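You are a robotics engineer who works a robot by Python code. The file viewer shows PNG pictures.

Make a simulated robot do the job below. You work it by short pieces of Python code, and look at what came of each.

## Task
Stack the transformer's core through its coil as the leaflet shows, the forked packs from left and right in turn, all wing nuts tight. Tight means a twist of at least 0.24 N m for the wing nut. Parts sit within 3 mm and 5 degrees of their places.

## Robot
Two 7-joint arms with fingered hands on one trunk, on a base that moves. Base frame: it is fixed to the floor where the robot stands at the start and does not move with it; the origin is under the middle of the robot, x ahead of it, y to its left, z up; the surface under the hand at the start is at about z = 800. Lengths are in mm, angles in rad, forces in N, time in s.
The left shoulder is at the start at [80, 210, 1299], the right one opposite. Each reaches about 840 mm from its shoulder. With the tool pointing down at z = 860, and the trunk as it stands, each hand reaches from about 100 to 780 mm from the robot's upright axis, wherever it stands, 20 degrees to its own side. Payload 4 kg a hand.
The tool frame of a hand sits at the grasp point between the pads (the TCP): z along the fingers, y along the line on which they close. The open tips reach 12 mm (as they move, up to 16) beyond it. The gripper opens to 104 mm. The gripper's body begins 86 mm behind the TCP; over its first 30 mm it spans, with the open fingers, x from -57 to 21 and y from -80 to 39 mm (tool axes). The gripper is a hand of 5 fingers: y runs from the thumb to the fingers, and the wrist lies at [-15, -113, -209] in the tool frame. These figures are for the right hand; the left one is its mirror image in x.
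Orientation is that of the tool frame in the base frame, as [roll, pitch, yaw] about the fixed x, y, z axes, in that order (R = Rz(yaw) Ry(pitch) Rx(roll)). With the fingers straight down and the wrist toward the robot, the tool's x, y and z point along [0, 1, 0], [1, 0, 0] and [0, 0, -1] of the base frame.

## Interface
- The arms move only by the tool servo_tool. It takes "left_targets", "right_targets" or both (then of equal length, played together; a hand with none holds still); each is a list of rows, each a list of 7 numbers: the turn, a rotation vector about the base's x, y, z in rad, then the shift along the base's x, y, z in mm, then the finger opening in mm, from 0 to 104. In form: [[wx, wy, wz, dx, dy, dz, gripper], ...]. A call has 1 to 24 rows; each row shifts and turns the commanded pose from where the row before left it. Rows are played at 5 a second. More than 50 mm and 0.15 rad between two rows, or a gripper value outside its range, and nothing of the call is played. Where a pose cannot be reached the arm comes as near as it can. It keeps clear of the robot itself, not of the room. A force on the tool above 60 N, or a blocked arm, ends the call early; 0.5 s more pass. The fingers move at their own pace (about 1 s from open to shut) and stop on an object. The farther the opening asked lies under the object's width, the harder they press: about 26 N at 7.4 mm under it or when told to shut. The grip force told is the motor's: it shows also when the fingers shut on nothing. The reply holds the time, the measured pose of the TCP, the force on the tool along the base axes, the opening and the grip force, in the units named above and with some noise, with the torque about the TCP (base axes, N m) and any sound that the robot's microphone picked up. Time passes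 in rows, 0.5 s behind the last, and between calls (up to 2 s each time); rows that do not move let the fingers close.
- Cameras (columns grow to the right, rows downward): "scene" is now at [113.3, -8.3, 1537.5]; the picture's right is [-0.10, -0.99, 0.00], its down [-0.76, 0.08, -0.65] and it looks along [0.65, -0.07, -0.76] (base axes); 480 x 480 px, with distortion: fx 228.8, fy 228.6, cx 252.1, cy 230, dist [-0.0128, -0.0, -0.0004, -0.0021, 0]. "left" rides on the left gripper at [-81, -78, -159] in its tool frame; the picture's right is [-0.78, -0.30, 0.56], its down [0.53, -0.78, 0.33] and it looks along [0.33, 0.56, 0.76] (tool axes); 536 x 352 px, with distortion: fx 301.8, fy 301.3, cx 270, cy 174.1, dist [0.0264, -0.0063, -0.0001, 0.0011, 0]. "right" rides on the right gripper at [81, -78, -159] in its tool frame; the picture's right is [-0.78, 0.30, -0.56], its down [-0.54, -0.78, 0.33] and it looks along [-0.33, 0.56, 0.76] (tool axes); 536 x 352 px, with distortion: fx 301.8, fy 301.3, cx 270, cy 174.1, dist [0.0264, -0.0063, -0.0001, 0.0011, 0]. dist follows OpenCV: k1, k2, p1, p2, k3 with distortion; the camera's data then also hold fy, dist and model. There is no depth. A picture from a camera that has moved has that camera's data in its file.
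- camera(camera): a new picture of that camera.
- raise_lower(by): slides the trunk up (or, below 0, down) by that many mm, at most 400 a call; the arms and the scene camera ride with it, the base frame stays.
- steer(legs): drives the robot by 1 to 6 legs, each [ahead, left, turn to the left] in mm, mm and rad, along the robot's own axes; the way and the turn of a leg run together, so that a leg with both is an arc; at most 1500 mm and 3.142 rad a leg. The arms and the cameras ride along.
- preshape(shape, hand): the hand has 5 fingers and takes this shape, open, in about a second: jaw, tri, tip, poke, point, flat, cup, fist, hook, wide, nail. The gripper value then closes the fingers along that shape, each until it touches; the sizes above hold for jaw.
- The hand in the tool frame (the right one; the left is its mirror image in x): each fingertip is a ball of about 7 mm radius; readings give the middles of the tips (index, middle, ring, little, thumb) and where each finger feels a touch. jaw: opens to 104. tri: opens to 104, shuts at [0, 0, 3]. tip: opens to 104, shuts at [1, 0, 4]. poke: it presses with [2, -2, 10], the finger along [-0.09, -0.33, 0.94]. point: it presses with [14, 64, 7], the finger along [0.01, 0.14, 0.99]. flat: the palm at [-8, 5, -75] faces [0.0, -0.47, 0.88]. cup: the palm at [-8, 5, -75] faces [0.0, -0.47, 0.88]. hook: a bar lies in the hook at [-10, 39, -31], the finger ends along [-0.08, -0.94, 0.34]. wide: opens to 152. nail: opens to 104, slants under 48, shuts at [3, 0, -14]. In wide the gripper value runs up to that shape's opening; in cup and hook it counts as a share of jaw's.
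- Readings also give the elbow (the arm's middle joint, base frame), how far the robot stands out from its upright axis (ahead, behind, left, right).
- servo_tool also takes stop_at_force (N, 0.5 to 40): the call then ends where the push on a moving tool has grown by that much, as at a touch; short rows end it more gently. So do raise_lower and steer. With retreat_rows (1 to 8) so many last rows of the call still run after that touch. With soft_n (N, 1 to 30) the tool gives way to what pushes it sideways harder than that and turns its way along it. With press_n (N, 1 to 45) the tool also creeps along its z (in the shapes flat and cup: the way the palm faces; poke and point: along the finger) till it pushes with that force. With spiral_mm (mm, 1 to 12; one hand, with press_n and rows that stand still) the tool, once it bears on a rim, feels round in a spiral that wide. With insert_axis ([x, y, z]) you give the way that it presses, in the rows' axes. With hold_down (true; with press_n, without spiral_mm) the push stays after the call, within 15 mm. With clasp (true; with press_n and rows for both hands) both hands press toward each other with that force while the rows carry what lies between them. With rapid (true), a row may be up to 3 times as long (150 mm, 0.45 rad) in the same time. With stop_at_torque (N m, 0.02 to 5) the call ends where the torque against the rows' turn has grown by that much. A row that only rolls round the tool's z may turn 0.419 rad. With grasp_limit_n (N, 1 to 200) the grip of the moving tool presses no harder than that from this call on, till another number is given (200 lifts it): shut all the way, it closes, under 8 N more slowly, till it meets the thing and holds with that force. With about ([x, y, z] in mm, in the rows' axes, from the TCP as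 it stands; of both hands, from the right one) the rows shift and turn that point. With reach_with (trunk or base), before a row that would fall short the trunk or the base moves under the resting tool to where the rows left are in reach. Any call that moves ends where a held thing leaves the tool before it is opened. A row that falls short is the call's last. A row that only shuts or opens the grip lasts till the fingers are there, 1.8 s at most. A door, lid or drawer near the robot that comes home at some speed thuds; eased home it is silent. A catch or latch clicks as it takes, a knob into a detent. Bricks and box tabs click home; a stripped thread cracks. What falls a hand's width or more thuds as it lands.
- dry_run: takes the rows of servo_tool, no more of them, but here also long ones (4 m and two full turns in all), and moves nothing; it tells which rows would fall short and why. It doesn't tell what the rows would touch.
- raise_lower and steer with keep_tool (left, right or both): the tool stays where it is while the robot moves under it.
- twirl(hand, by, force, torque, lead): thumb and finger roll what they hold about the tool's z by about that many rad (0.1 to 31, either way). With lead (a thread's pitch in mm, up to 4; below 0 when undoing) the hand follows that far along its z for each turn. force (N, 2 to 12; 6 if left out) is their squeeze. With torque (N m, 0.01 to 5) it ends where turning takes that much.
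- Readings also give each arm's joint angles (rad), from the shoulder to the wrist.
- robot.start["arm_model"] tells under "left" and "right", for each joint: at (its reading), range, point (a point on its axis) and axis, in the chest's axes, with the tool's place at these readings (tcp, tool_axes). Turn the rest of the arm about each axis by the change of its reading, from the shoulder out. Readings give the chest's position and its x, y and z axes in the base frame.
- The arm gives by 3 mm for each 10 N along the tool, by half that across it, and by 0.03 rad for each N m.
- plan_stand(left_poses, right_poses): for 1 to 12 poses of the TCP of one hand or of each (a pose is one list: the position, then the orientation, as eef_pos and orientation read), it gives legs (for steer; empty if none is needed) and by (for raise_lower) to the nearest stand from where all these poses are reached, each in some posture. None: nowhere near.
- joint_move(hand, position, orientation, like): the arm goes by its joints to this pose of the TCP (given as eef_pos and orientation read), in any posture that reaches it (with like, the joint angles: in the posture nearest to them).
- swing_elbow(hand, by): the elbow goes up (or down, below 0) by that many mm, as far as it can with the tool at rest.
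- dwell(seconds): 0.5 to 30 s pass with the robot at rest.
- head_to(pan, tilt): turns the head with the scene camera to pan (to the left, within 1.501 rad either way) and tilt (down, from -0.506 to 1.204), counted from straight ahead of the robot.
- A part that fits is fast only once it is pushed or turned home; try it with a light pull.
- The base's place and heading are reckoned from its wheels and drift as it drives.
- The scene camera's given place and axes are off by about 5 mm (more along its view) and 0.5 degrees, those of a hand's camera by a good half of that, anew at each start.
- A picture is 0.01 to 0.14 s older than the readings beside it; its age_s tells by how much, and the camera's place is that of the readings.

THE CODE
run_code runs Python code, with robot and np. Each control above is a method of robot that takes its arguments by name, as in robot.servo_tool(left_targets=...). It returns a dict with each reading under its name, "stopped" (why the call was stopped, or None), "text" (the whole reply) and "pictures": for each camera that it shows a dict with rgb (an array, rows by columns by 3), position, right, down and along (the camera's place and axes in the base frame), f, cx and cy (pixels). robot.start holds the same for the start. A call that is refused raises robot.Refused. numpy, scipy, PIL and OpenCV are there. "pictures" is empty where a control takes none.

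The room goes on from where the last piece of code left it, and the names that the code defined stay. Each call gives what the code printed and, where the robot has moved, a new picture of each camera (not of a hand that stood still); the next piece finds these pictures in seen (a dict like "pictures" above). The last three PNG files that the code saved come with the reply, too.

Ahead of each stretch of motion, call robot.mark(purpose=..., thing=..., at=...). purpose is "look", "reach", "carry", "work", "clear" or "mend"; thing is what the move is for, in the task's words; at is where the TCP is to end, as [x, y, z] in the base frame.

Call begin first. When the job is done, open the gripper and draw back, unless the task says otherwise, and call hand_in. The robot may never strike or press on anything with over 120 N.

Request:
begin()

```text
The code runs in /workdir/runs/start0.
clock: 0.0
left_eef_pos: [406.8, 206.1, 1074.1]
left_orientation: [-3.139, 0.002, 1.571]
left_ft_force: [0.2, -0.1, -1.0]
left_moment: [0.01, -0.02, 0.05]
left_gripper_width: 103.6
left_gripper_force: 0.0
left_shape: jaw
left_fingertips: [[-6.6, 58.0, 4.0], [11.6, 59.3, 3.9], [27.9, 60.1, 0.2], [43.0, 57.4, -19.6], [0.1, -59.0, 1.4]]
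left_joint angles: [0.0, 0.339, 0.066, 2.288, 0.021, -1.981, -0.054]
left_elbow: [160.7, 210.5, 1008.2]
right_eef_pos: [535.2, -165.8, 1162.2]
right_orientation: [-3.141, -0.003, 1.569]
right_ft_force: [-0.4, 0.9, 0.6]
right_moment: [-0.02, -0.02, -0.04]
right_gripper_width: 103.6
right_gripper_force: 0.1
right_shape: jaw
right_fingertips: [[5.9, 58.0, 3.0], [-10.9, 59.4, 3.7], [-28.6, 58.5, -0.2], [-43.5, 56.9, -18.8], [-0.5, -59.0, 1.4]]
right_joint angles: [0.124, 0.908, -0.264, 1.778, 0.155, -2.009, 0.227]
right_elbow: [300.9, -244.7, 1098.7]
trunk travel left (down, up): [-674.0, 166.0]
robot x, y, heading: [-0.9, 2.6, -0.003]
stands out: [611.0, 270.0, 275.0, 297.0]
chest position: [3.1, 0.4, 1303.3]
chest axes: [[1.0, 0.0, -0.0024], [0.0, 1.0, 0.0], [0.0024, 0.0, 1.0]]
head pan, tilt: [-0.105, 0.86]
at 0 s; pictures: scene, right, left
```

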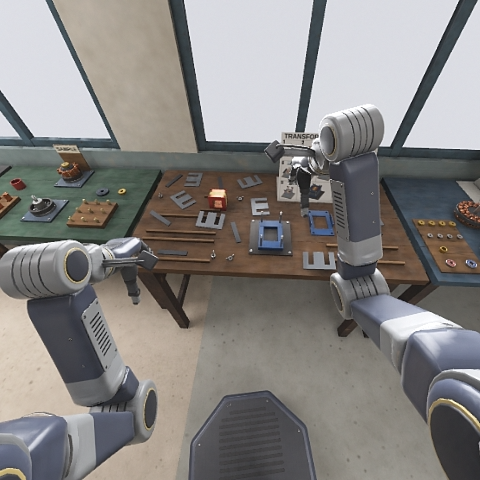

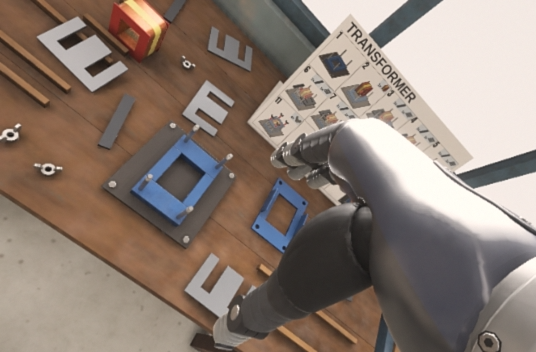

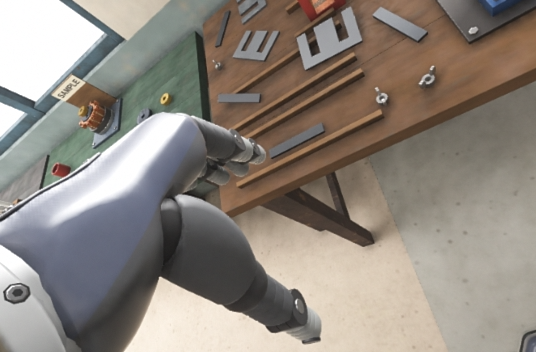

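```python
import numpy as np, cv2, json
from PIL import Image
print(robot.start.keys())
print({k:(v if k!='rgb' else v.shape) for k,v in robot.start['pictures']['scene'].items()})
print(robot.start['arm_model'])
def save(img,name,box=None,s=3):
    if box is not None:
        x0,y0,x1,y1=box; img=img[y0:y1,x0:x1]
    im=cv2.resize(img,None,fx=s,fy=s,interpolation=cv2.INTER_CUBIC)
    Image.fromarray(im).save(name)
P=robot.start['pictures']
save(P['scene']['rgb'],'s.png',(120,120,440,300),4)
save(P['right']['rgb'],'r.png',None,2.6)
save(P['left']['rgb'],'l.png',None,2.6)
```

```text
dict_keys(['stopped', 'text', 'clock', 'left_eef_pos', 'left_orientation', 'left_ft_force', 'left_moment', 'left_gripper_width', 'left_gripper_force', 'left_shape', 'left_fingertips', 'left_joint angles', 'left_elbow', 'right_eef_pos', 'right_orientation', 'right_ft_force', 'right_moment', 'right_gripper_width', 'right_gripper_force', 'right_shape', 'right_fingertips', 'right_joint angles', 'right_elbow', 'trunk travel left (down, up)', 'robot x, y, heading', 'stands out', 'chest position', 'chest axes', 'head pan, tilt', 'pictures', 'arm_model'])
{'position': array([ 113.3,   -8.3, 1537.5]), 'right': array([-1.047e-01, -9.945e-01,  3.000e-04]), 'down': array([-0.7551,  0.0793, -0.6508]), 'along': array([ 0.6472, -0.0683, -0.7592]), 'f': 228.8, 'cx': 252.1, 'cy': 230.0, 'fy': 228.6, 'dist': array([-0.0128, -0.    , -0.0004, -0.0021,  0.    ]), 'model': 'radial', 'age_s': 0.054, 'rgb': (480, 480, 3)}
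{'left': {'at': [-0.00017, 0.33859, 0.06597, 2.2883, 0.02164, -1.98043, -0.05393], 'range': [[-1.8675, 1.8675], [-1.15192, 2.16421], [-2.56563, 2.56563], [0.03491, 2.56563], [-2.86234, 2.86234], [-2.00713, 2.00713], [-3.00197, 3.00197]], 'point': [[76.7, 210.0, 67.3], [76.8, 210.0, -2.7], [106.9, 210.0, -87.5], [158.4, 208.7, -292.1], [187.9, 212.6, -198.7], [287.5, 222.7, -21.0], [329.9, 222.7, -76.7]], 'axis': [[-0.0024, 0.0, 1.0], [-0.0002, -1.0, 0.0], [-0.3345, 0.0001, 0.9424], [0.0619, -0.9978, 0.022], [-0.4885, -0.0496, -0.8711], [0.043, -0.9985, 0.0327], [-0.6049, 0.0, 0.7963]], 'slides': [False, False, False, False, False, False, False], 'tcp': [401.8, 207.7, -229.7], 'tool_axes': [[0.0, 1.0, -0.0001], [1.0, 0.0, 0.0038], [0.0038, -0.0001, -1.0]]}, 'right': {'at': [0.12357, 0.9074, -0.26442, 1.77832, 0.15516, -2.0094, 0.22672], 'range': [[-1.8675, 1.8675], [-1.15192, 2.16421], [-2.56563, 2.56563], [0.03491, 2.56563], [-2.86234, 2.86234], [-2.00713, 2.00713], [-3.00197, 3.00197]], 'point': [[76.7, -210.0, 67.3], [76.8, -210.0, -2.7], [147.3, -218.7, -58.0], [299.4, -242.8, -202.1], [324.3, -222.3, -109.5], [415.2, -181.1, 68.4], [457.6, -181.1, 12.7]], 'axis': [[0.0024, 0.0, -1.0], [-0.1232, -0.9924, -0.0003], [0.7834, -0.0971, -0.6139], [0.0403, -0.9777, 0.206], [0.4455, 0.2021, 0.8722], [0.1781, -0.9747, 0.1349], [0.6052, 0.0004, -0.7961]], 'slides': [False, False, False, False, False, False, False], 'tcp': [529.6, -165.9, -140.3], 'tool_axes': [[0.0009, 1.0, 0.0012], [1.0, -0.0009, 0.0042], [0.0042, 0.0012, -1.0]]}}
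at 0 s; pictures: s.png, r.png, l.png
```

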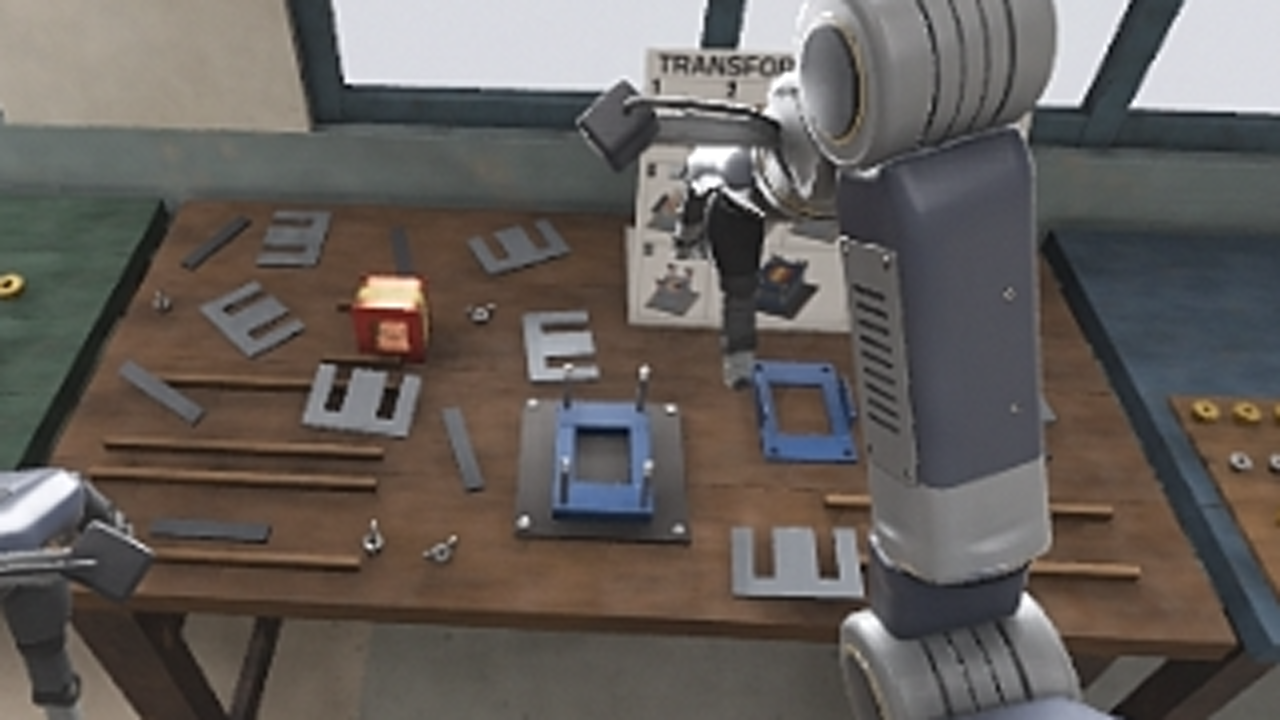

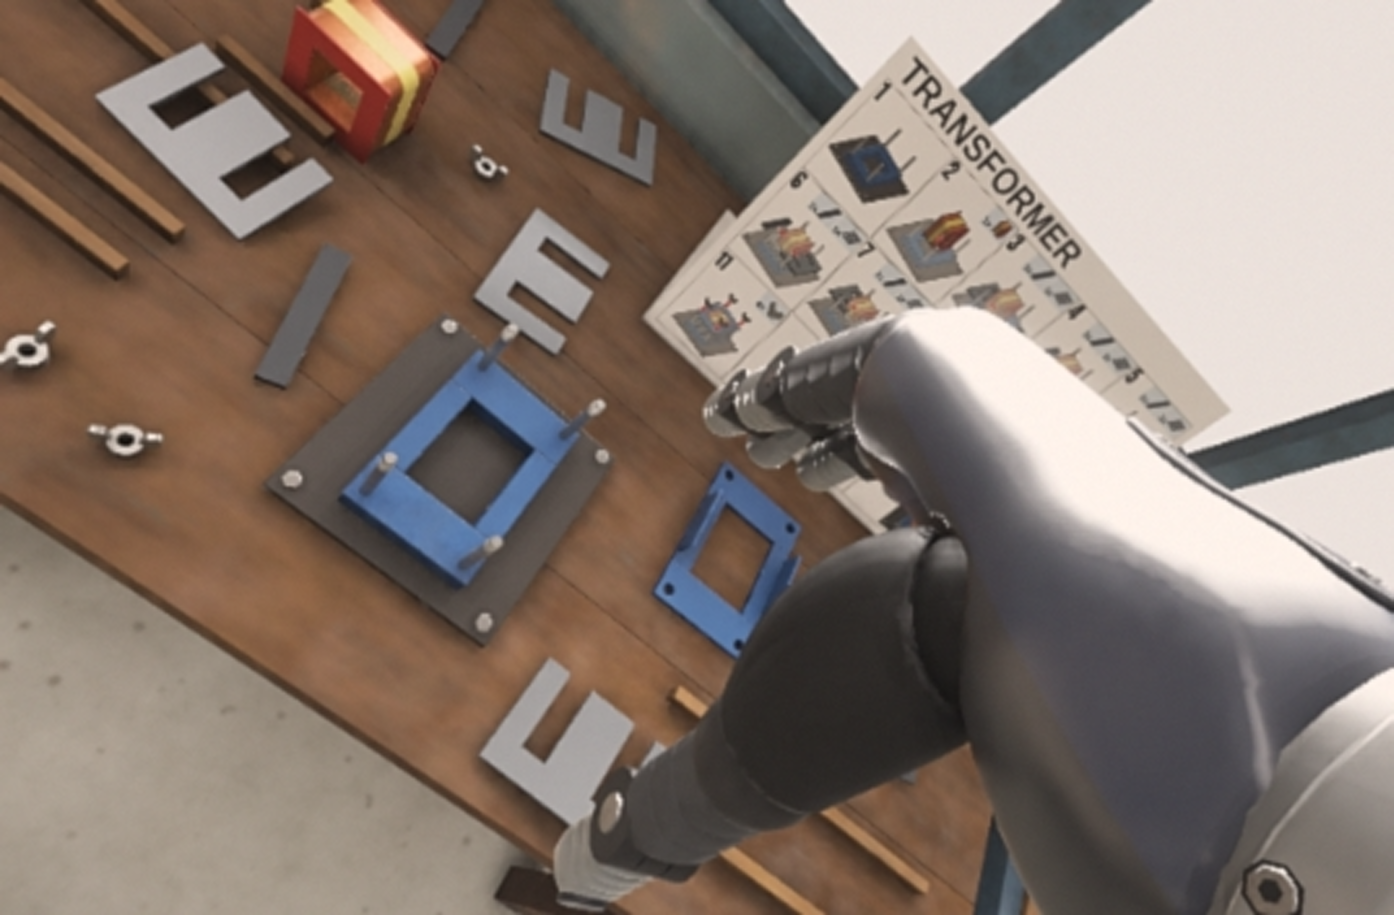

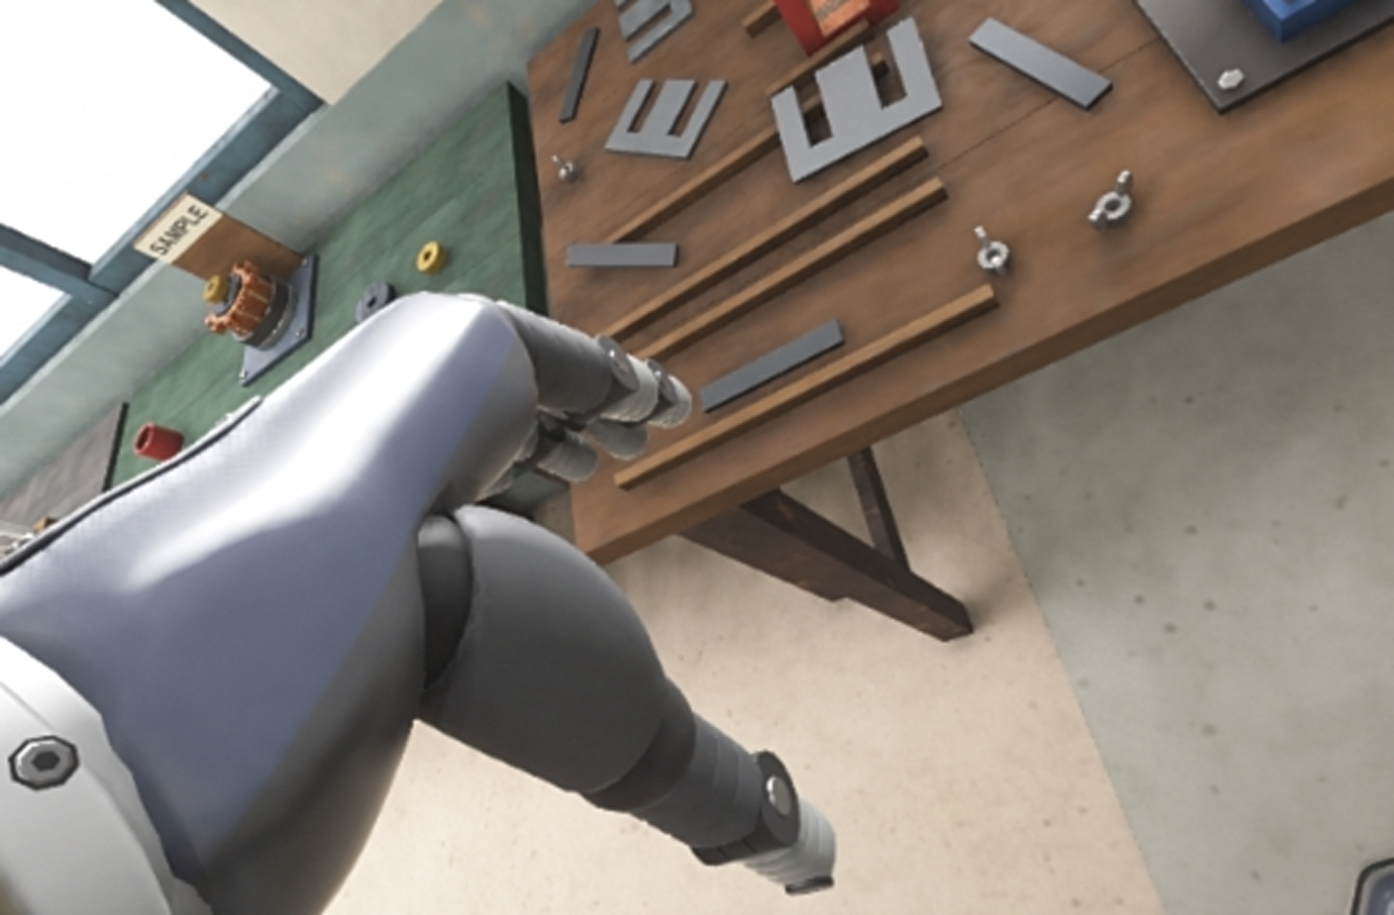

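```python
from scipy.spatial.transform import Rotation as Rot
def camR(c): return np.array([c['right'],c['down'],c['along']])
def proj(c,X):
    X=np.asarray(X,float); sh=X.shape[:-1]
    Xc=(X.reshape(-1,3)-c['position'])@camR(c).T
    x=Xc[:,0]/Xc[:,2]; y=Xc[:,1]/Xc[:,2]
    k1,k2,p1,p2,k3=c['dist']; r2=x*x+y*y
    d=1+k1*r2+k2*r2*r2+k3*r2**3
    xd=x*d+2*p1*x*y+p2*(r2+2*x*x); yd=y*d+p1*(r2+2*y*y)+2*p2*x*y
    u=c['f']*xd+c['cx']; v=c['fy']*yd+c['cy']
    bad=(Xc[:,2]<=1)|(r2>3)
    u[bad]=-1e4; v[bad]=-1e4
    return np.stack([u,v],-1).reshape(*sh,2)
def ray(c,uv):
    K=np.array([[c['f'],0,c['cx']],[0,c['fy'],c['cy']],[0,0,1]])
    p=cv2.undistortPoints(np.array(uv,float).reshape(-1,1,2),K,np.array(c['dist'],float)).reshape(-1,2)
    d=np.c_[p,np.ones(len(p))]@camR(c)
    return d/np.linalg.norm(d,axis=1,keepdims=True)
def bp(c,uv,z):
    d=ray(c,uv); t=(z-c['position'][2])/d[:,2]
    return np.squeeze(c['position']+d*t[:,None])
def tri(obs):
    A=np.zeros((3,3)); b=np.zeros(3)
    for c,uv in obs:
        d=ray(c,uv)[0]; M=np.eye(3)-np.outer(d,d); A+=M; b+=M@c['position']
    X=np.linalg.solve(A,b)
    return X,[np.round(proj(c,X)-uv,1) for c,uv in obs]
def ortho(c,z,xr,yr,s=2,grid=50,name=None):
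    # picture: up = +x, left = +y
    xs=np.arange(xr[1],xr[0],-1/s); ys=np.arange(yr[1],yr[0],-1/s)
    XX,YY=np.meshgrid(xs,ys,indexing='ij')
    uv=proj(c,np.stack([XX,YY,np.full_like(XX,z)],-1)).astype(np.float32)
    im=cv2.remap(c['rgb'],uv[...,0],uv[...,1],cv2.INTER_CUBIC)
    if grid:
        im=im.copy(); ov=im.copy()
        for x in np.arange(np.ceil(xr[0]/grid)*grid,xr[1],grid):
            r=int(round((xr[1]-x)*s)); cv2.line(ov,(0,r),(im.shape[1],r),(0,255,255),1); cv2.putText(im,'%d'%x,(2,r-2),0,0.45,(255,255,0),1);cv2.putText(ov,'%d'%x,(2,r-2),0,0.45,(255,255,0),1)
        for y in np.arange(np.ceil(yr[0]/grid)*grid,yr[1],grid):
            q=int(round((yr[1]-y)*s)); cv2.line(ov,(q,0),(q,im.shape[0]),(0,255,255),1); cv2.putText(im,'%d'%y,(q+2,12),0,0.45,(255,255,0),1);cv2.putText(ov,'%d'%y,(q+2,12),0,0.45,(255,255,0),1)
        im=cv2.addWeighted(im,0.75,ov,0.25,0)
    if name: Image.fromarray(im).save(name)
    return im
def avgpic(cam,n=6):
    ps=[robot.camera(camera=cam)['pictures'][cam] for i in range(n)]
    c=dict(ps[-1]); c['rgb']=np.clip(np.mean([p['rgb'].astype(float) for p in ps],0)+.5,0,255).astype(np.uint8)
    for k in ['position','right','down','along']: c[k]=np.mean([p[k] for p in ps],0)
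    return c
S0=avgpic('scene'); R0=avgpic('right'); L0=avgpic('left')
print(R0['position'],L0['position'])
ortho(S0,800,(450,1100),(-600,500),1.3,name='s.png');ortho(R0,800,(450,1100),(-600,500),1.3,name='r.png');ortho(L0,800,(450,1100),(-600,500),1.3,name='l.png');
```

```text
[ 456.8  -84.9 1321.8] [ 328.9  125.2 1233.1]
at 0 s; pictures: s.png, r.png, l.png
```

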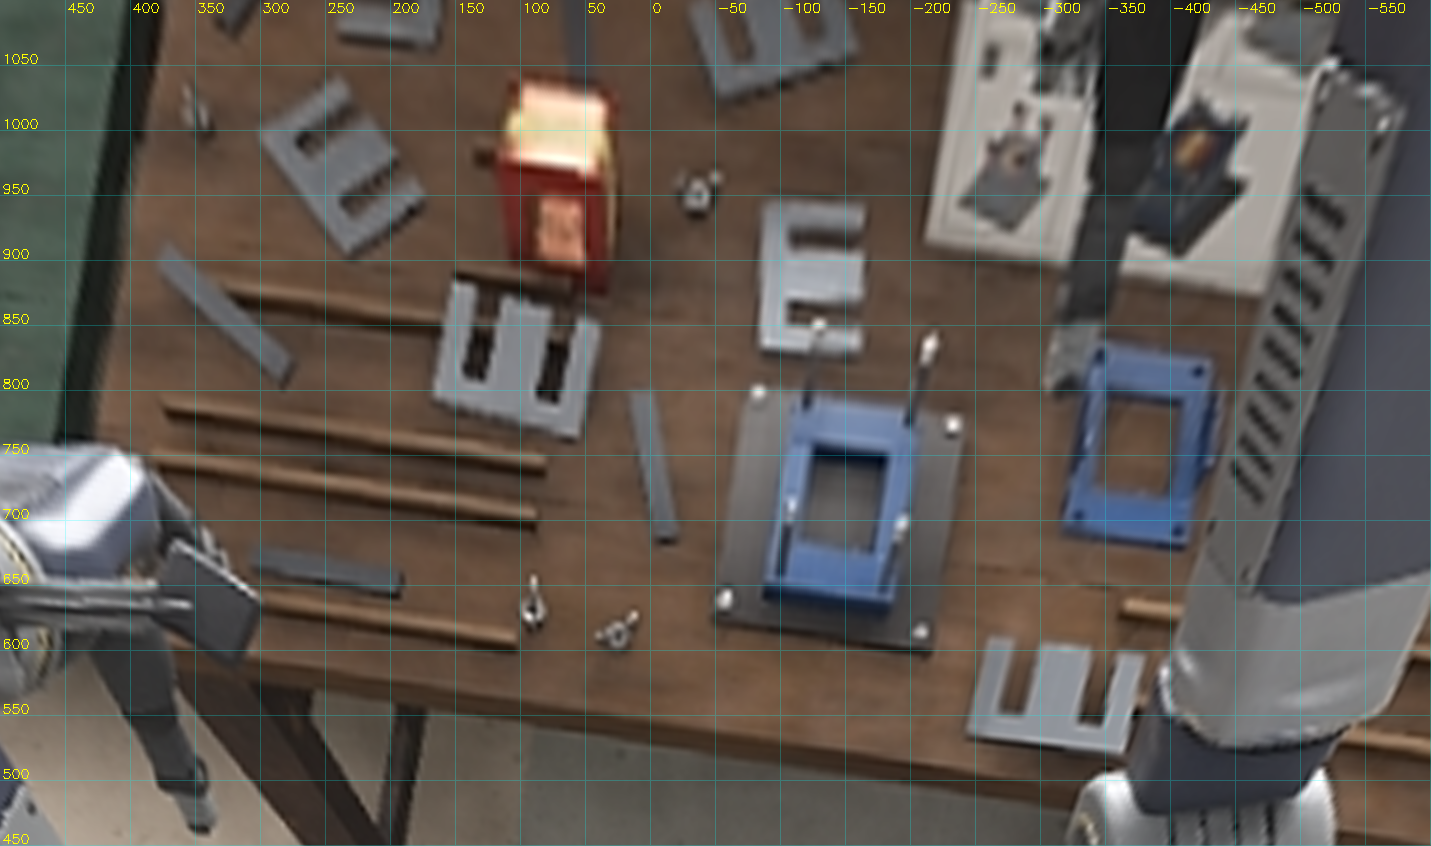

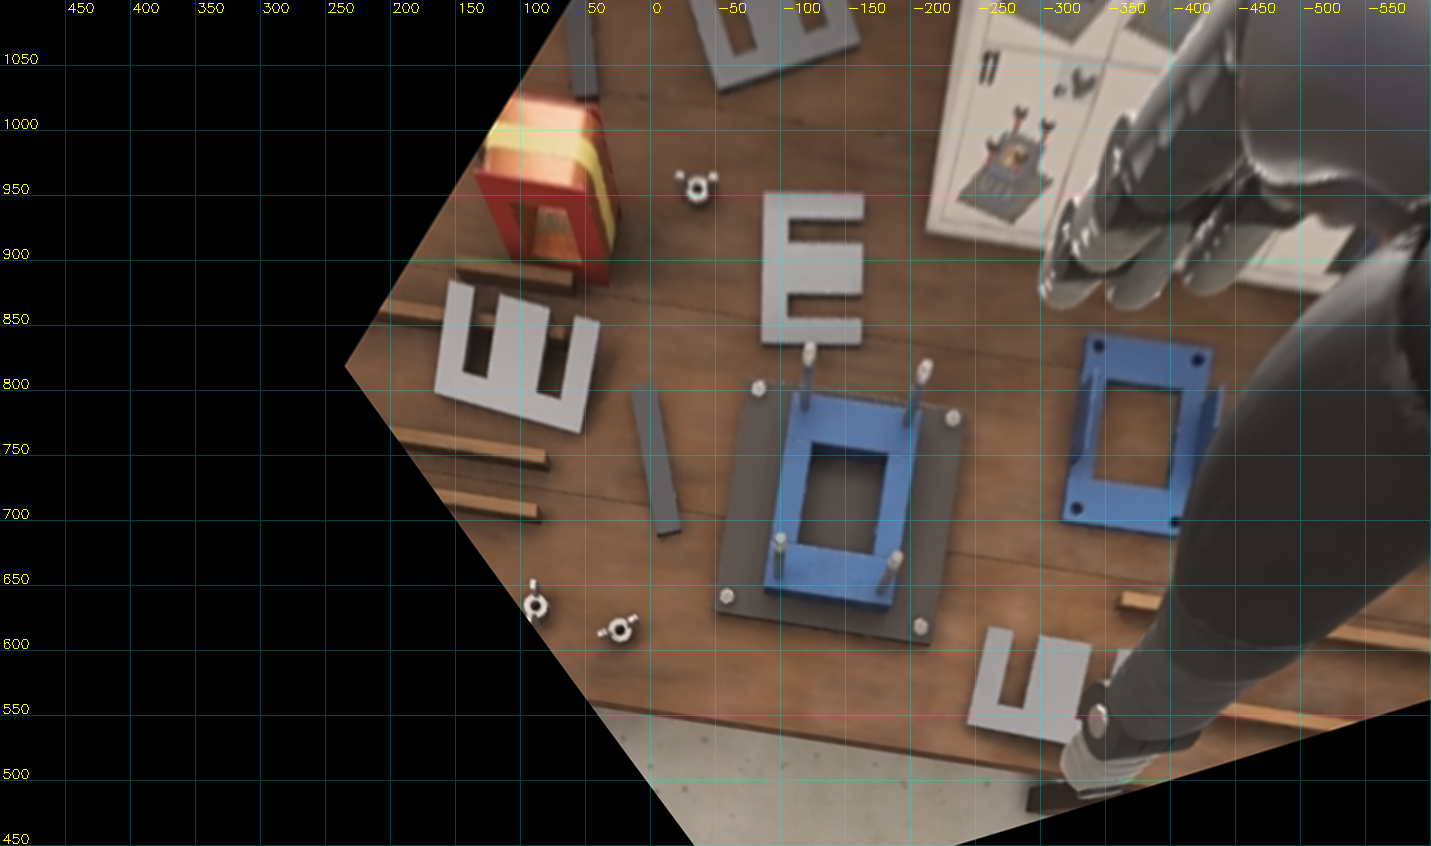

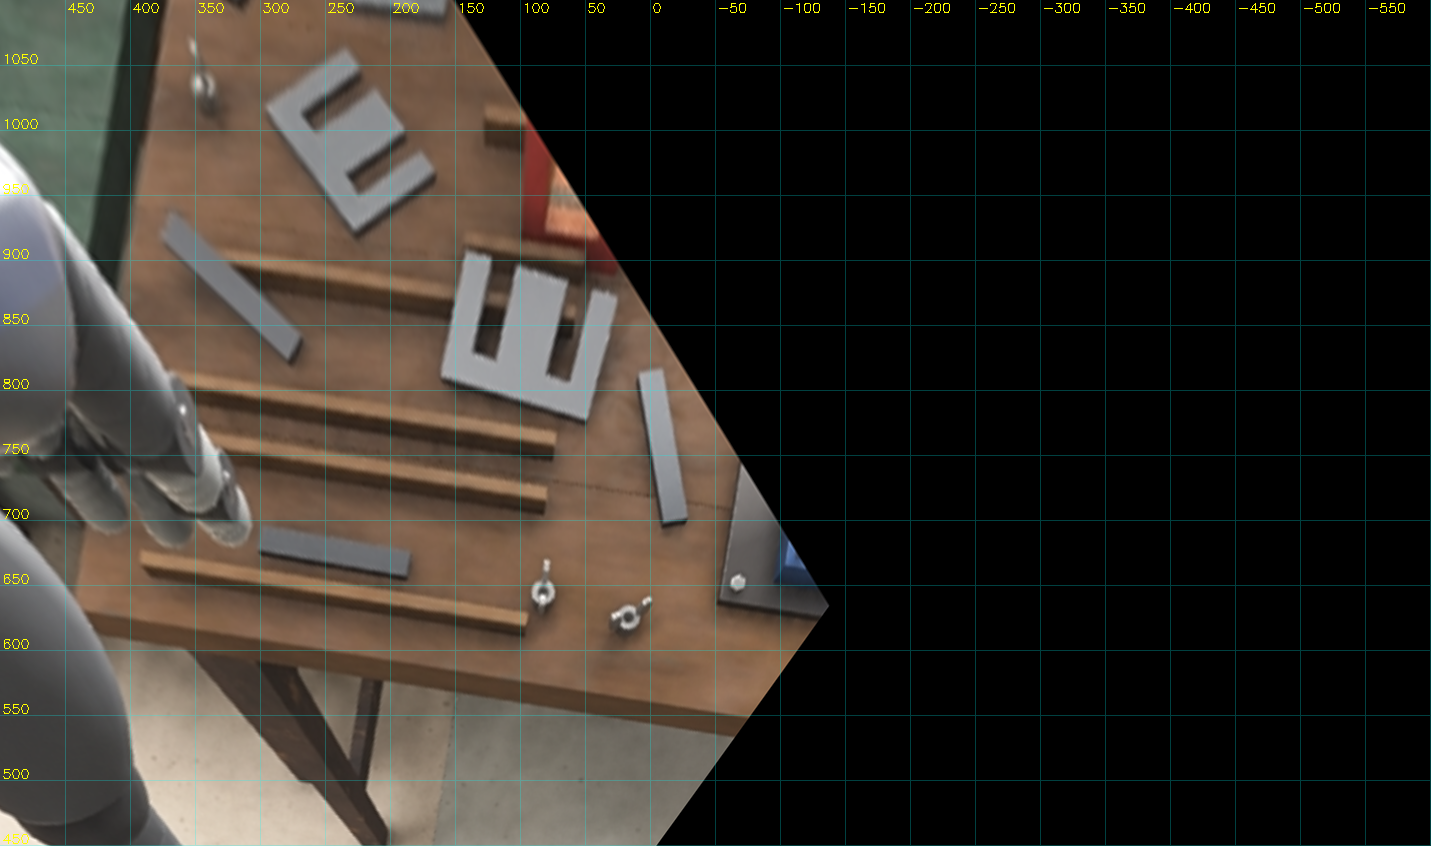

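```python
print(tri([(R0,(350.5,14)),(S0,(281.5,132))]))
print(tri([(R0,(247.5,122)),(S0,(277,201))]))
print(tri([(R0,(279.5,81)),(S0,(276.5,176.5))]))
save(R0['rgb'],'r.png',(240,5,480,215),6)
save(S0['rgb'],'s.png',(265,120,400,220),9)
```

```text
(array([1021.98058815, -226.22990263, 1083.08008426]), [array([0.3, 0.6]), array([-0.3, -0.1])])
(array([ 985.19469867, -230.92244309,  731.24939348]), [array([-0.,  0.]), array([ 0., -0.])])
(array([1234.21370498, -273.83156603,  700.95101938]), [array([0.2, 0.2]), array([-0.2, -0. ])])
at 0 s; pictures: r.png, s.png
```

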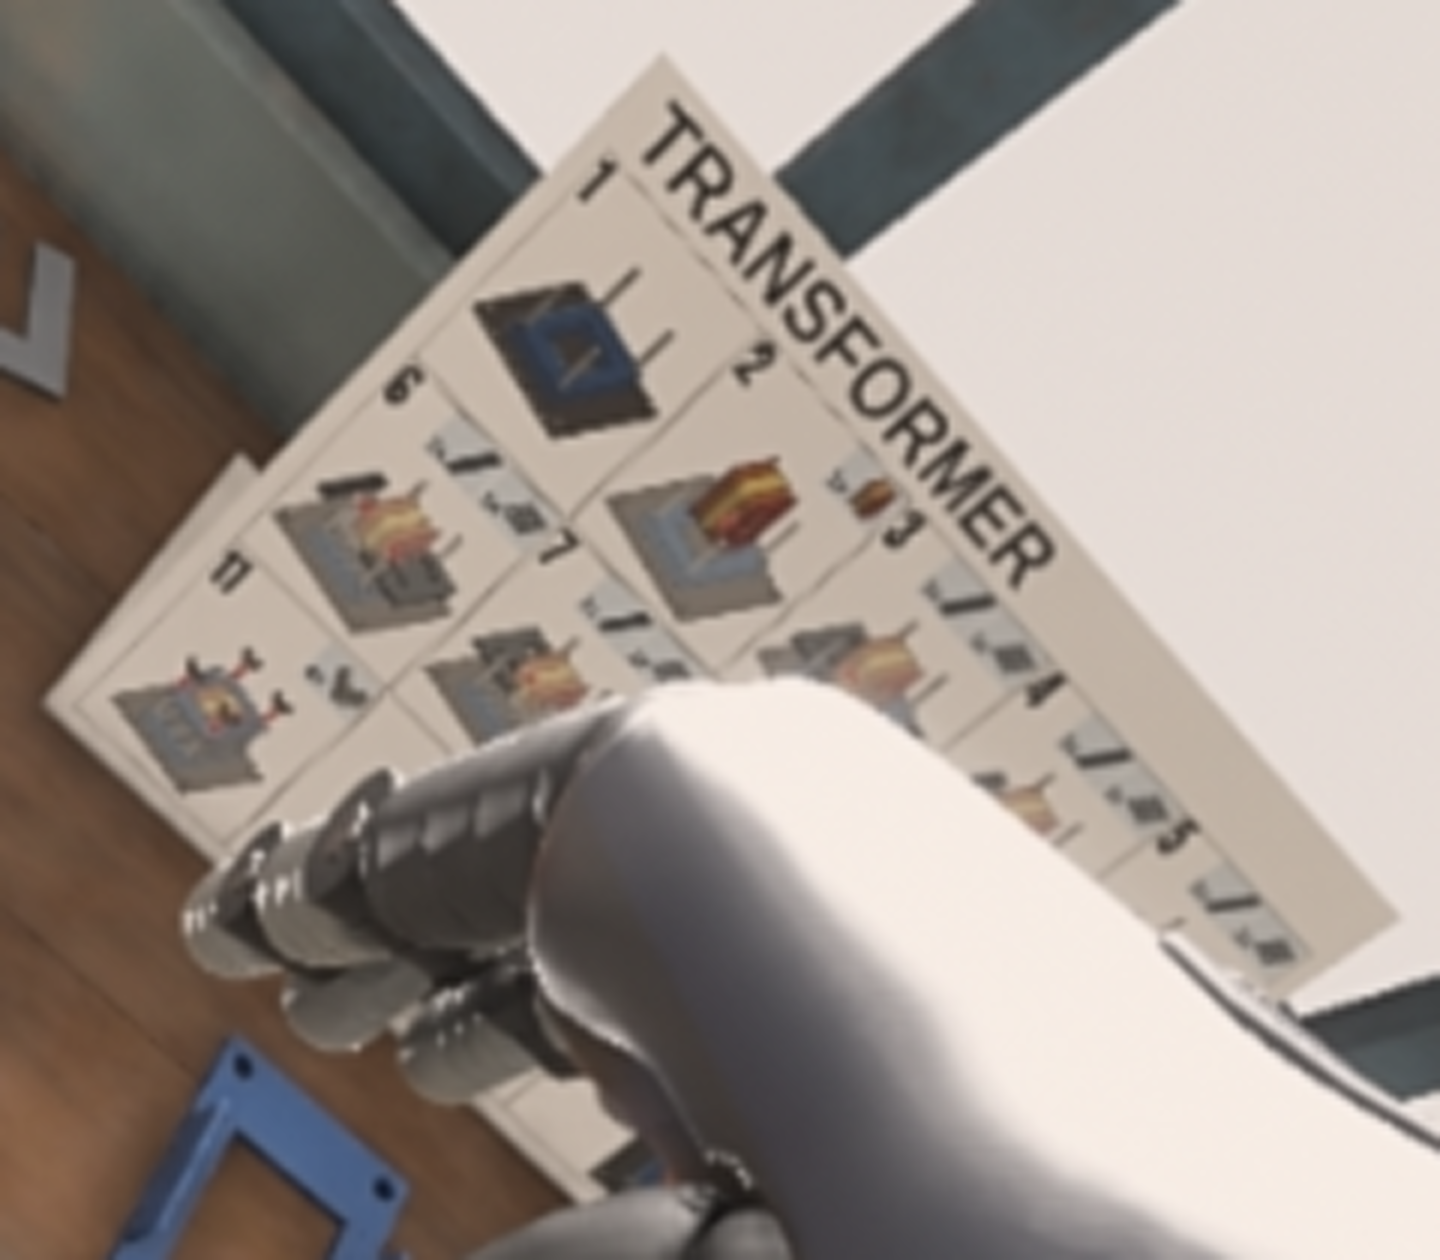

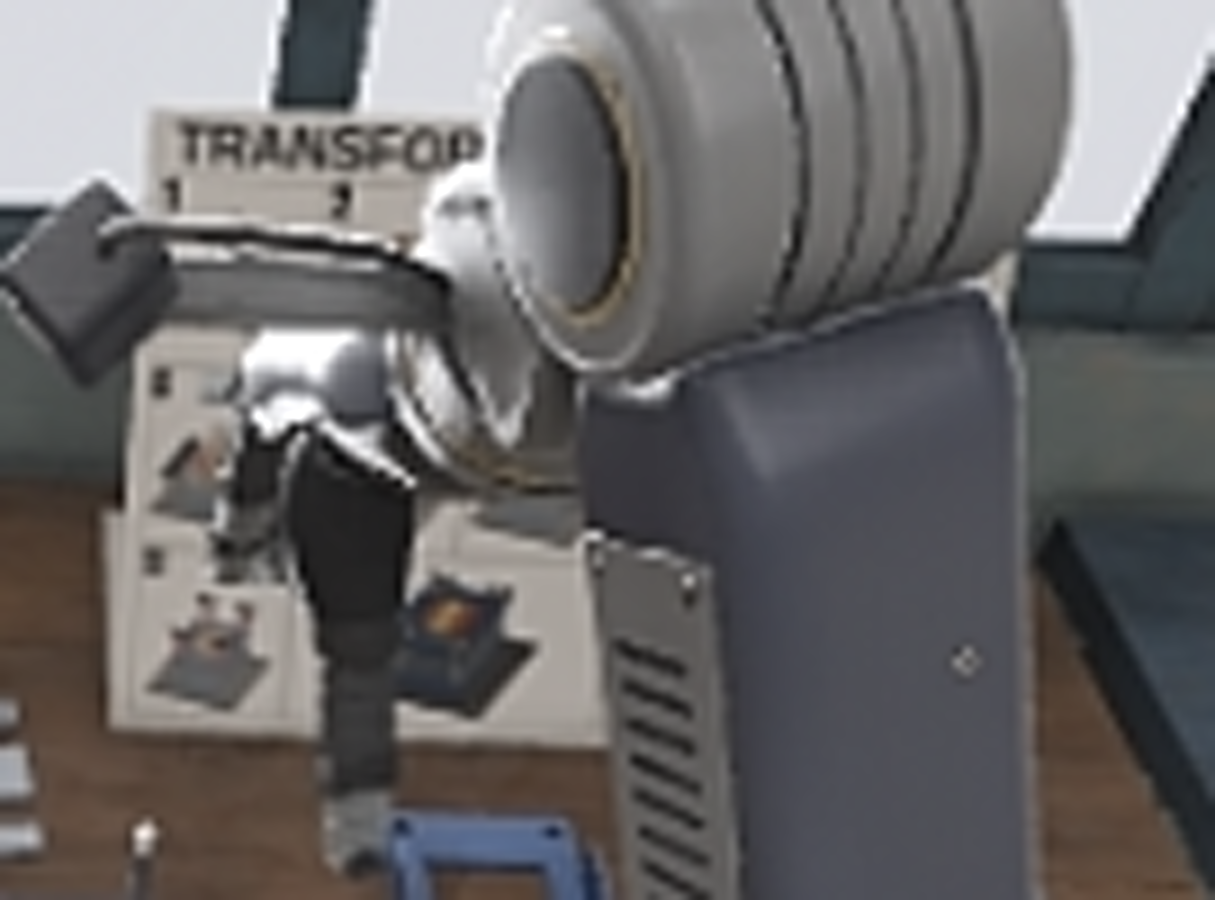

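```python
def pl(c,a,b):
    d=ray(c,[a,b]); n=np.cross(d[0],d[1]); return n/np.linalg.norm(n)
f=lambda x,y:(240+(x+.5)/6-.5,5+(y+.5)/6-.5)
TL,TR,BL,RM=f(662,52),f(1403,917),f(45,708),f(1285,995)
nl=pl(R0,TL,BL); nr=pl(R0,TR,RM); nt=pl(R0,TL,TR)
up=np.cross(nl,nr); up/=np.linalg.norm(up); print('up',up)
hz=np.cross(nt,[0,0,1]); hz/=np.linalg.norm(hz); print('hz',hz,np.degrees(np.arctan2(hz[0],-hz[1])))
up2=np.cross(nl,hz); up2/=np.linalg.norm(up2); print(up2)
B=bp(R0,BL,803); n=np.cross(up,hz)
for p in (TL,TR):
    d=ray(R0,p)[0]; print(R0['position']+d*((B-R0['position'])@n)/(d@n))
print(B)
# plate bolts
g=lambda x,y:((x+.5)/2.6-.5,(y+.5)/2.6-.5)
for p in [(449,326),(602,456),(484,622),(292,479)]: print(bp(R0,g(*p),808))
AM=robot.start['arm_model']
def fk(side,q,full=False):
    m=AM[side]; R=np.eye(3); t=np.zeros(3); pts=[];axs=[]
    for i in range(7):
        a=np.array(m['axis'][i]); p=np.array(m['point'][i])
        pts.append(R@p+t); axs.append(R@a)
        Ri=Rot.from_rotvec(a/np.linalg.norm(a)*(q[i]-m['at'][i])).as_matrix()
        t=t+R@(p-Ri@p); R=R@Ri
    p=R@np.array(m['tcp'])+t; Rt=R@np.array(m['tool_axes']).T
    return (p,Rt,np.array(pts),np.array(axs)) if full else (p,Rt)
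def ik(side,p,Rt,q0,it=60,margin=0.03):
    rg=np.array(AM[side]['range']); q=np.array(q0,float)
    for k in range(it):
        pp,RR,pts,axs=fk(side,q,True)
        e=np.r_[(p-pp)/300,Rot.from_matrix(Rt@RR.T).as_rotvec()]
        if np.linalg.norm(e)<1e-3: break
        J=np.r_[np.cross(axs,pp-pts).T/300,axs.T]
        free=np.ones(7,bool)
        for _ in range(3):
            Jf=J*free
            dq=Jf.T@np.linalg.solve(Jf@Jf.T+0.003*np.eye(6),e)
            hit=((q<=rg[:,0]+margin+1e-6)&(dq<0))|((q>=rg[:,1]-margin-1e-6)&(dq>0))
            if not hit.any(): break
            free&=~hit
        dq*=min(1,0.4/np.abs(dq).max())
        q=np.clip(q+dq,rg[:,0]+margin,rg[:,1]-margin)
    return q,np.linalg.norm(e)
RD=np.array([[0,1,0],[1,0,0],[0,0,-1.]]).T
def Rz(a): return Rot.from_rotvec([0,0,a]).as_matrix()
def Rdown(yaw): return Rz(yaw)@RD
print(fk('left',robot.start['left_joint angles'],True))
```

```text
up [-0.45445021  0.06191694 -0.88861764]
hz [ 0.1487983   0.98886757 -0.        ] 171.44270719009583
[ 0.51792177 -0.07793347  0.85187054]
[1055.08194797 -231.5617705  1069.50208574]
[ 993.50238017 -640.80056367 1069.50208574]
[ 918.78943803 -212.99248493  803.        ]
[795.98845671 -83.36795738 808.        ]
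[ 773.63597773 -230.59080489  808.        ]
[ 615.86059876 -206.07850673  808.        ]
[638.57558541 -59.41805074 808.        ]
(array([ 401.79396127,  207.88571142, -229.71315195]), array([[-6.74874004e-04,  1.00000152e+00,  3.30964516e-03],
       [ 9.99999757e-01,  6.73828942e-04,  2.03530937e-04],
       [ 2.01296947e-04,  3.30978160e-03, -1.00000173e+00]]), array([[  76.7       ,  210.        ,   67.3       ],
       [  76.8       ,  209.99998844,   -2.7       ],
       [ 106.93476504,  210.00506979,  -87.48765187],
       [ 158.51890321,  208.71314165, -292.06650613],
       [ 188.00782024,  212.62151219, -198.66335623],
       [ 287.58622954,  222.74574144,  -20.95263516],
       [ 329.95889833,  222.791129  ,  -76.67341117]]), array([[-2.40000000e-03,  0.00000000e+00,  1.00000000e+00],
       [-3.00004875e-05, -1.00000002e+00,  4.07998830e-07],
       [-3.34886368e-01,  4.35311956e-05,  9.42262776e-01],
       [ 6.20888047e-02, -9.97787477e-01,  2.20358903e-02],
       [-4.88394094e-01, -4.97189630e-02, -8.71152601e-01],
       [ 4.37455100e-02, -9.98476736e-01,  3.24203235e-02],
       [-6.04509267e-01, -6.47950171e-04,  7.96596401e-01]]))
at 0 s; pictures: none, as the robot has not moved
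```

```python
TH=-0.150; F0=np.array([706,-145.,0])
def b2w(u,v,z=0): return F0+Rz(TH)@np.array([u,v,z])
def w2b(p): return Rz(-TH)@(np.array(p,float)-F0)
rng=np.random.default_rng(0)
def reach(side,pb,yawb,stand,ntry=6,R=None):
    ur,vr,hd,dz=stand
    p=Rz(-hd)@(np.array(pb)-np.array([ur,vr,1303.3+dz]))-np.array([3,0,0])
    Rt=Rz(-hd)@(Rdown(yawb) if R is None else R)
    best=(None,9)
    rg=np.array(AM[side]['range'])
    for k in range(ntry):
        q0=np.array(AM[side]['at'])+(rng.normal(size=7)*0.6 if k else 0)
        q,e=ik(side,p,Rt,np.clip(q0,rg[:,0],rg[:,1]))
        if e<best[1]: best=(q,e)
        if e<2e-3: break
    return best
D=np.radians
parts={'coil':((915,75),None),'E1':((890,-120),-90),'E2':((815,100),-15),'E3':((975,245),-55),'E4':((1100,195),95),'E5':((1065,-95),20),'E6':((560,-300),-8)}
for k,(p,a) in parts.items(): print(k,np.round(w2b([*p,0])))
for stand in [(-350,80,0,0),(-350,80,0,-100),(-320,150,0,-100),(-400,100,0,-150)]:
    print(stand)
    for k,(p,a) in parts.items():
        if a is None: continue
        pb=w2b([*p,800]); s=''
        for side,off in (('left',90),('right',-90)):
            yaw=D(a+off)-TH; yaw=(yaw+np.pi)%(2*np.pi)-np.pi
            q,e=reach(side,pb,yaw,stand); s+=' %s yaw %4.0f e %.3f %s'%(side,np.degrees(yaw),e,np.round(q,1) if e<.002 else '')
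        print(' ',k,s)
```

```text
coil [174. 249.   0.]
E1 [178.  52.   0.]
E2 [ 71. 259.   0.]
E3 [208. 426.   0.]
E4 [339. 395.   0.]
E5 [347. 103.   0.]
E6 [-121. -175.    0.]
(-350, 80, 0, 0)
  E1  left yaw    9 e 0.001 [-0.5  0.4 -0.3  1.  -0.4 -1.1  1. ] right yaw -171 e 0.174 
  E2  left yaw   84 e 0.000 [-0.3  0.2 -0.2  1.3 -0.6 -1.7  1.9] right yaw  -96 e 0.195 
  E3  left yaw   44 e 0.000 [ 0.1  0.4  0.2  1.1 -0.5 -1.   0.7] right yaw -136 e 0.783 
  E4  left yaw -166 e 0.501  right yaw   14 e 0.477 
  E5  left yaw  119 e 0.472  right yaw  -61 e 0.285 
code4:41: RuntimeWarning: divide by zero encountered in scalar divide
  dq*=min(1,0.4/np.abs(dq).max())
  E6  left yaw   91 e 0.165  right yaw  -89 e 0.000 [ 0.6 -0.6 -0.5  1.9 -1.  -1.3  1.7]
(-350, 80, 0, -100)
  E1  left yaw    9 e 0.001 [-0.5  0.5 -0.2  1.3 -0.4 -1.3  0.9] right yaw -171 e 0.092 
  E2  left yaw   84 e 0.000 [-0.5  0.3  0.1  1.6 -0.7 -2.   1.6] right yaw  -96 e 0.098 
  E3  left yaw   44 e 0.000 [ 0.1  0.4  0.2  1.4 -0.4 -1.3  0.6] right yaw -136 e 0.710 
  E4  left yaw -166 e 0.420  right yaw   14 e 0.366 
  E5  left yaw  119 e 0.386  right yaw  -61 e 0.184 
  E6  left yaw   91 e 0.068  right yaw  -89 e 0.001 [-1.8  1.1  2.4  2.2 -1.3 -0.9  1.2]
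(-320, 150, 0, -100)
  E1  left yaw    9 e 0.000 [-0.6  0.6 -0.3  1.2 -0.4 -1.4  1. ] right yaw -171 e 0.000 [-0.1  1.2 -1.4  0.4  1.5 -1.9 -2.8]
  E2  left yaw   84 e 0.000 [-1.2  0.4  0.7  1.5 -0.9 -2.   1.7] right yaw  -96 e 0.000 [-1.2  1.   0.9  0.6 -1.2 -1.9  2.4]
  E3  left yaw   44 e 0.000 [-0.1  0.3  0.1  1.5 -0.5 -1.4  0.7] right yaw -136 e 0.529 
  E4  left yaw -166 e 0.319  right yaw   14 e 0.169 
  E5  left yaw  119 e 0.399  right yaw  -61 e 0.032 
  E6  left yaw   91 e 0.226  right yaw  -89 e 0.001 [-0.2 -0.7  0.1  2.3 -0.6 -1.7  1.6]
(-400, 100, 0, -150)
  E1  left yaw    9 e 0.000 [-0.5  0.7 -0.2  1.1 -0.3 -1.4  0.8] right yaw -171 e 0.147 
  E2  left yaw   84 e 0.001 [-0.7  0.5  0.3  1.4 -0.9 -2.   1.5] right yaw  -96 e 0.099 
  E3  left yaw   44 e 0.000 [ 0.   0.6  0.1  1.3 -0.4 -1.3  0.6] right yaw -136 e 0.741 
  E4  left yaw -166 e 0.509  right yaw   14 e 0.396 
  E5  left yaw  119 e 0.495  right yaw  -61 e 0.239 
  E6  left yaw   91 e 0.116  right yaw  -89 e 0.000 [ 1.   1.3 -2.1  2.2  0.9 -2.   3. ]
at 0 s; pictures: none, as the robot has not moved
```

```python
tgt=b2w(-335,80)
al=Rz(-TH/2)@tgt
print(tgt,al)
robot.mark(purpose="reach",thing="the coil and core parts on the bench",at=list(map(float,tgt+Rz(TH)@np.array([406.8,206.1,1074.1]))))
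r=robot.steer(legs=[[float(al[0]),float(al[1]),TH]])
print(r['text'])
```

```text
[386.71673949 -15.83653939   0.        ] [386.81623566  13.18455209   0.        ]
clock: 3.4
left_eef_pos: [815.9, 136.1, 1073.6]
left_orientation: [-3.141, -0.001, 1.43]
left_ft_force: [0.5, -0.8, 0.3]
left_moment: [0.03, 0.04, 0.0]
left_gripper_width: 103.6
left_gripper_force: 0.1
left_shape: jaw
left_fingertips: [[-6.6, 58.0, 4.0], [11.6, 59.3, 3.9], [27.9, 60.1, 0.2], [43.0, 57.4, -19.6], [0.1, -59.0, 1.4]]
left_joint angles: [0.0, 0.339, 0.066, 2.288, 0.023, -1.983, -0.054]
left_elbow: [572.5, 174.0, 1009.5]
right_eef_pos: [889.6, -251.1, 1163.3]
right_orientation: [-3.139, -0.002, 1.43]
right_ft_force: [-0.3, 0.0, -0.1]
right_moment: [-0.01, -0.01, -0.01]
right_gripper_width: 103.6
right_gripper_force: 0.1
right_shape: jaw
right_fingertips: [[5.9, 58.0, 3.0], [-10.9, 59.4, 3.7], [-28.6, 58.5, -0.2], [-43.5, 56.9, -18.8], [-0.5, -59.0, 1.4]]
right_joint angles: [0.124, 0.908, -0.264, 1.778, 0.155, -2.011, 0.227]
right_elbow: [650.9, -296.2, 1102.5]
trunk travel left (down, up): [-674.0, 166.0]
robot x, y, heading: [384.9, -10.0, -0.141]
stands out: [611.0, 270.0, 275.0, 297.0]
chest position: [387.0, -13.4, 1302.1]
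chest axes: [[0.9901, -0.1405, -0.0026], [0.1405, 0.9901, 0.0], [0.0025, -0.0004, 1.0]]
head pan, tilt: [-0.105, 0.86]
at 3 s; pictures: scene, right, left
```

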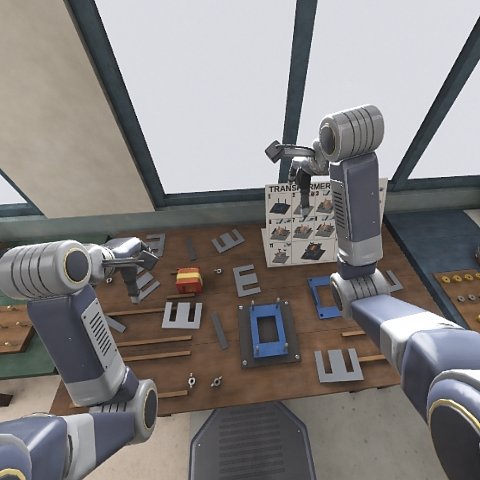

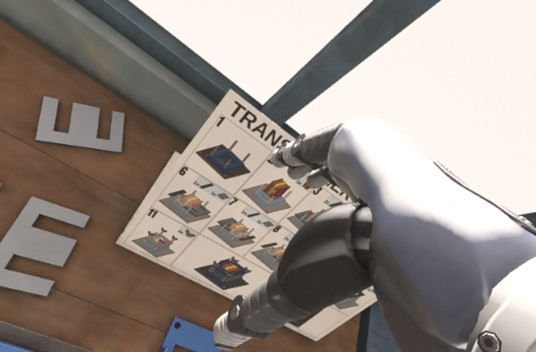

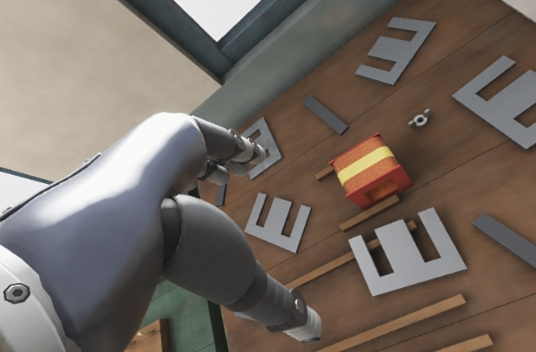

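```python
S1=avgpic('scene'); R1=avgpic('right'); L1=avgpic('left')
print(tri([(R0,TL),(R1,(230.5,89))]),tri([(R0,BL),(R1,(116,243))]))
def planeview(c,O,ex,ey,W,H,s=3,name=None):
    a=np.arange(0,W,1/s); b=np.arange(0,H,1/s)
    X=O+a[None,:,None]*ex+b[:,None,None]*ey
    uv=proj(c,X).astype(np.float32)
    im=cv2.remap(c['rgb'],uv[...,0],uv[...,1],cv2.INTER_LANCZOS4)
    if name: Image.fromarray(im).save(name)
    return im
LTL=tri([(R0,TL),(R1,(230.5,89))])[0]; LBL=tri([(R0,BL),(R1,(116,243))])[0]
lex=Rz(TH)@np.array([0,-1.,0]); ley=(LBL-LTL)/np.linalg.norm(LBL-LTL)
planeview(R1,LTL,lex,ley,420,310,3.4,'r.png')
planeview(S1,LTL,lex,ley,420,310,3.4,'s.png')
save(S1['rgb'],'l.png',(40,190,440,430),3.6)
```

```text
(array([1076.51195306, -231.21125672, 1060.88636563]), [array([-1.8, -2.2]), array([3.7, 3.1])]) (array([ 925.91528487, -209.7810151 ,  796.09197007]), [array([-1.6, -1.5]), array([2.9, 1.7])])
at 3 s; pictures: r.png, s.png, l.png
```

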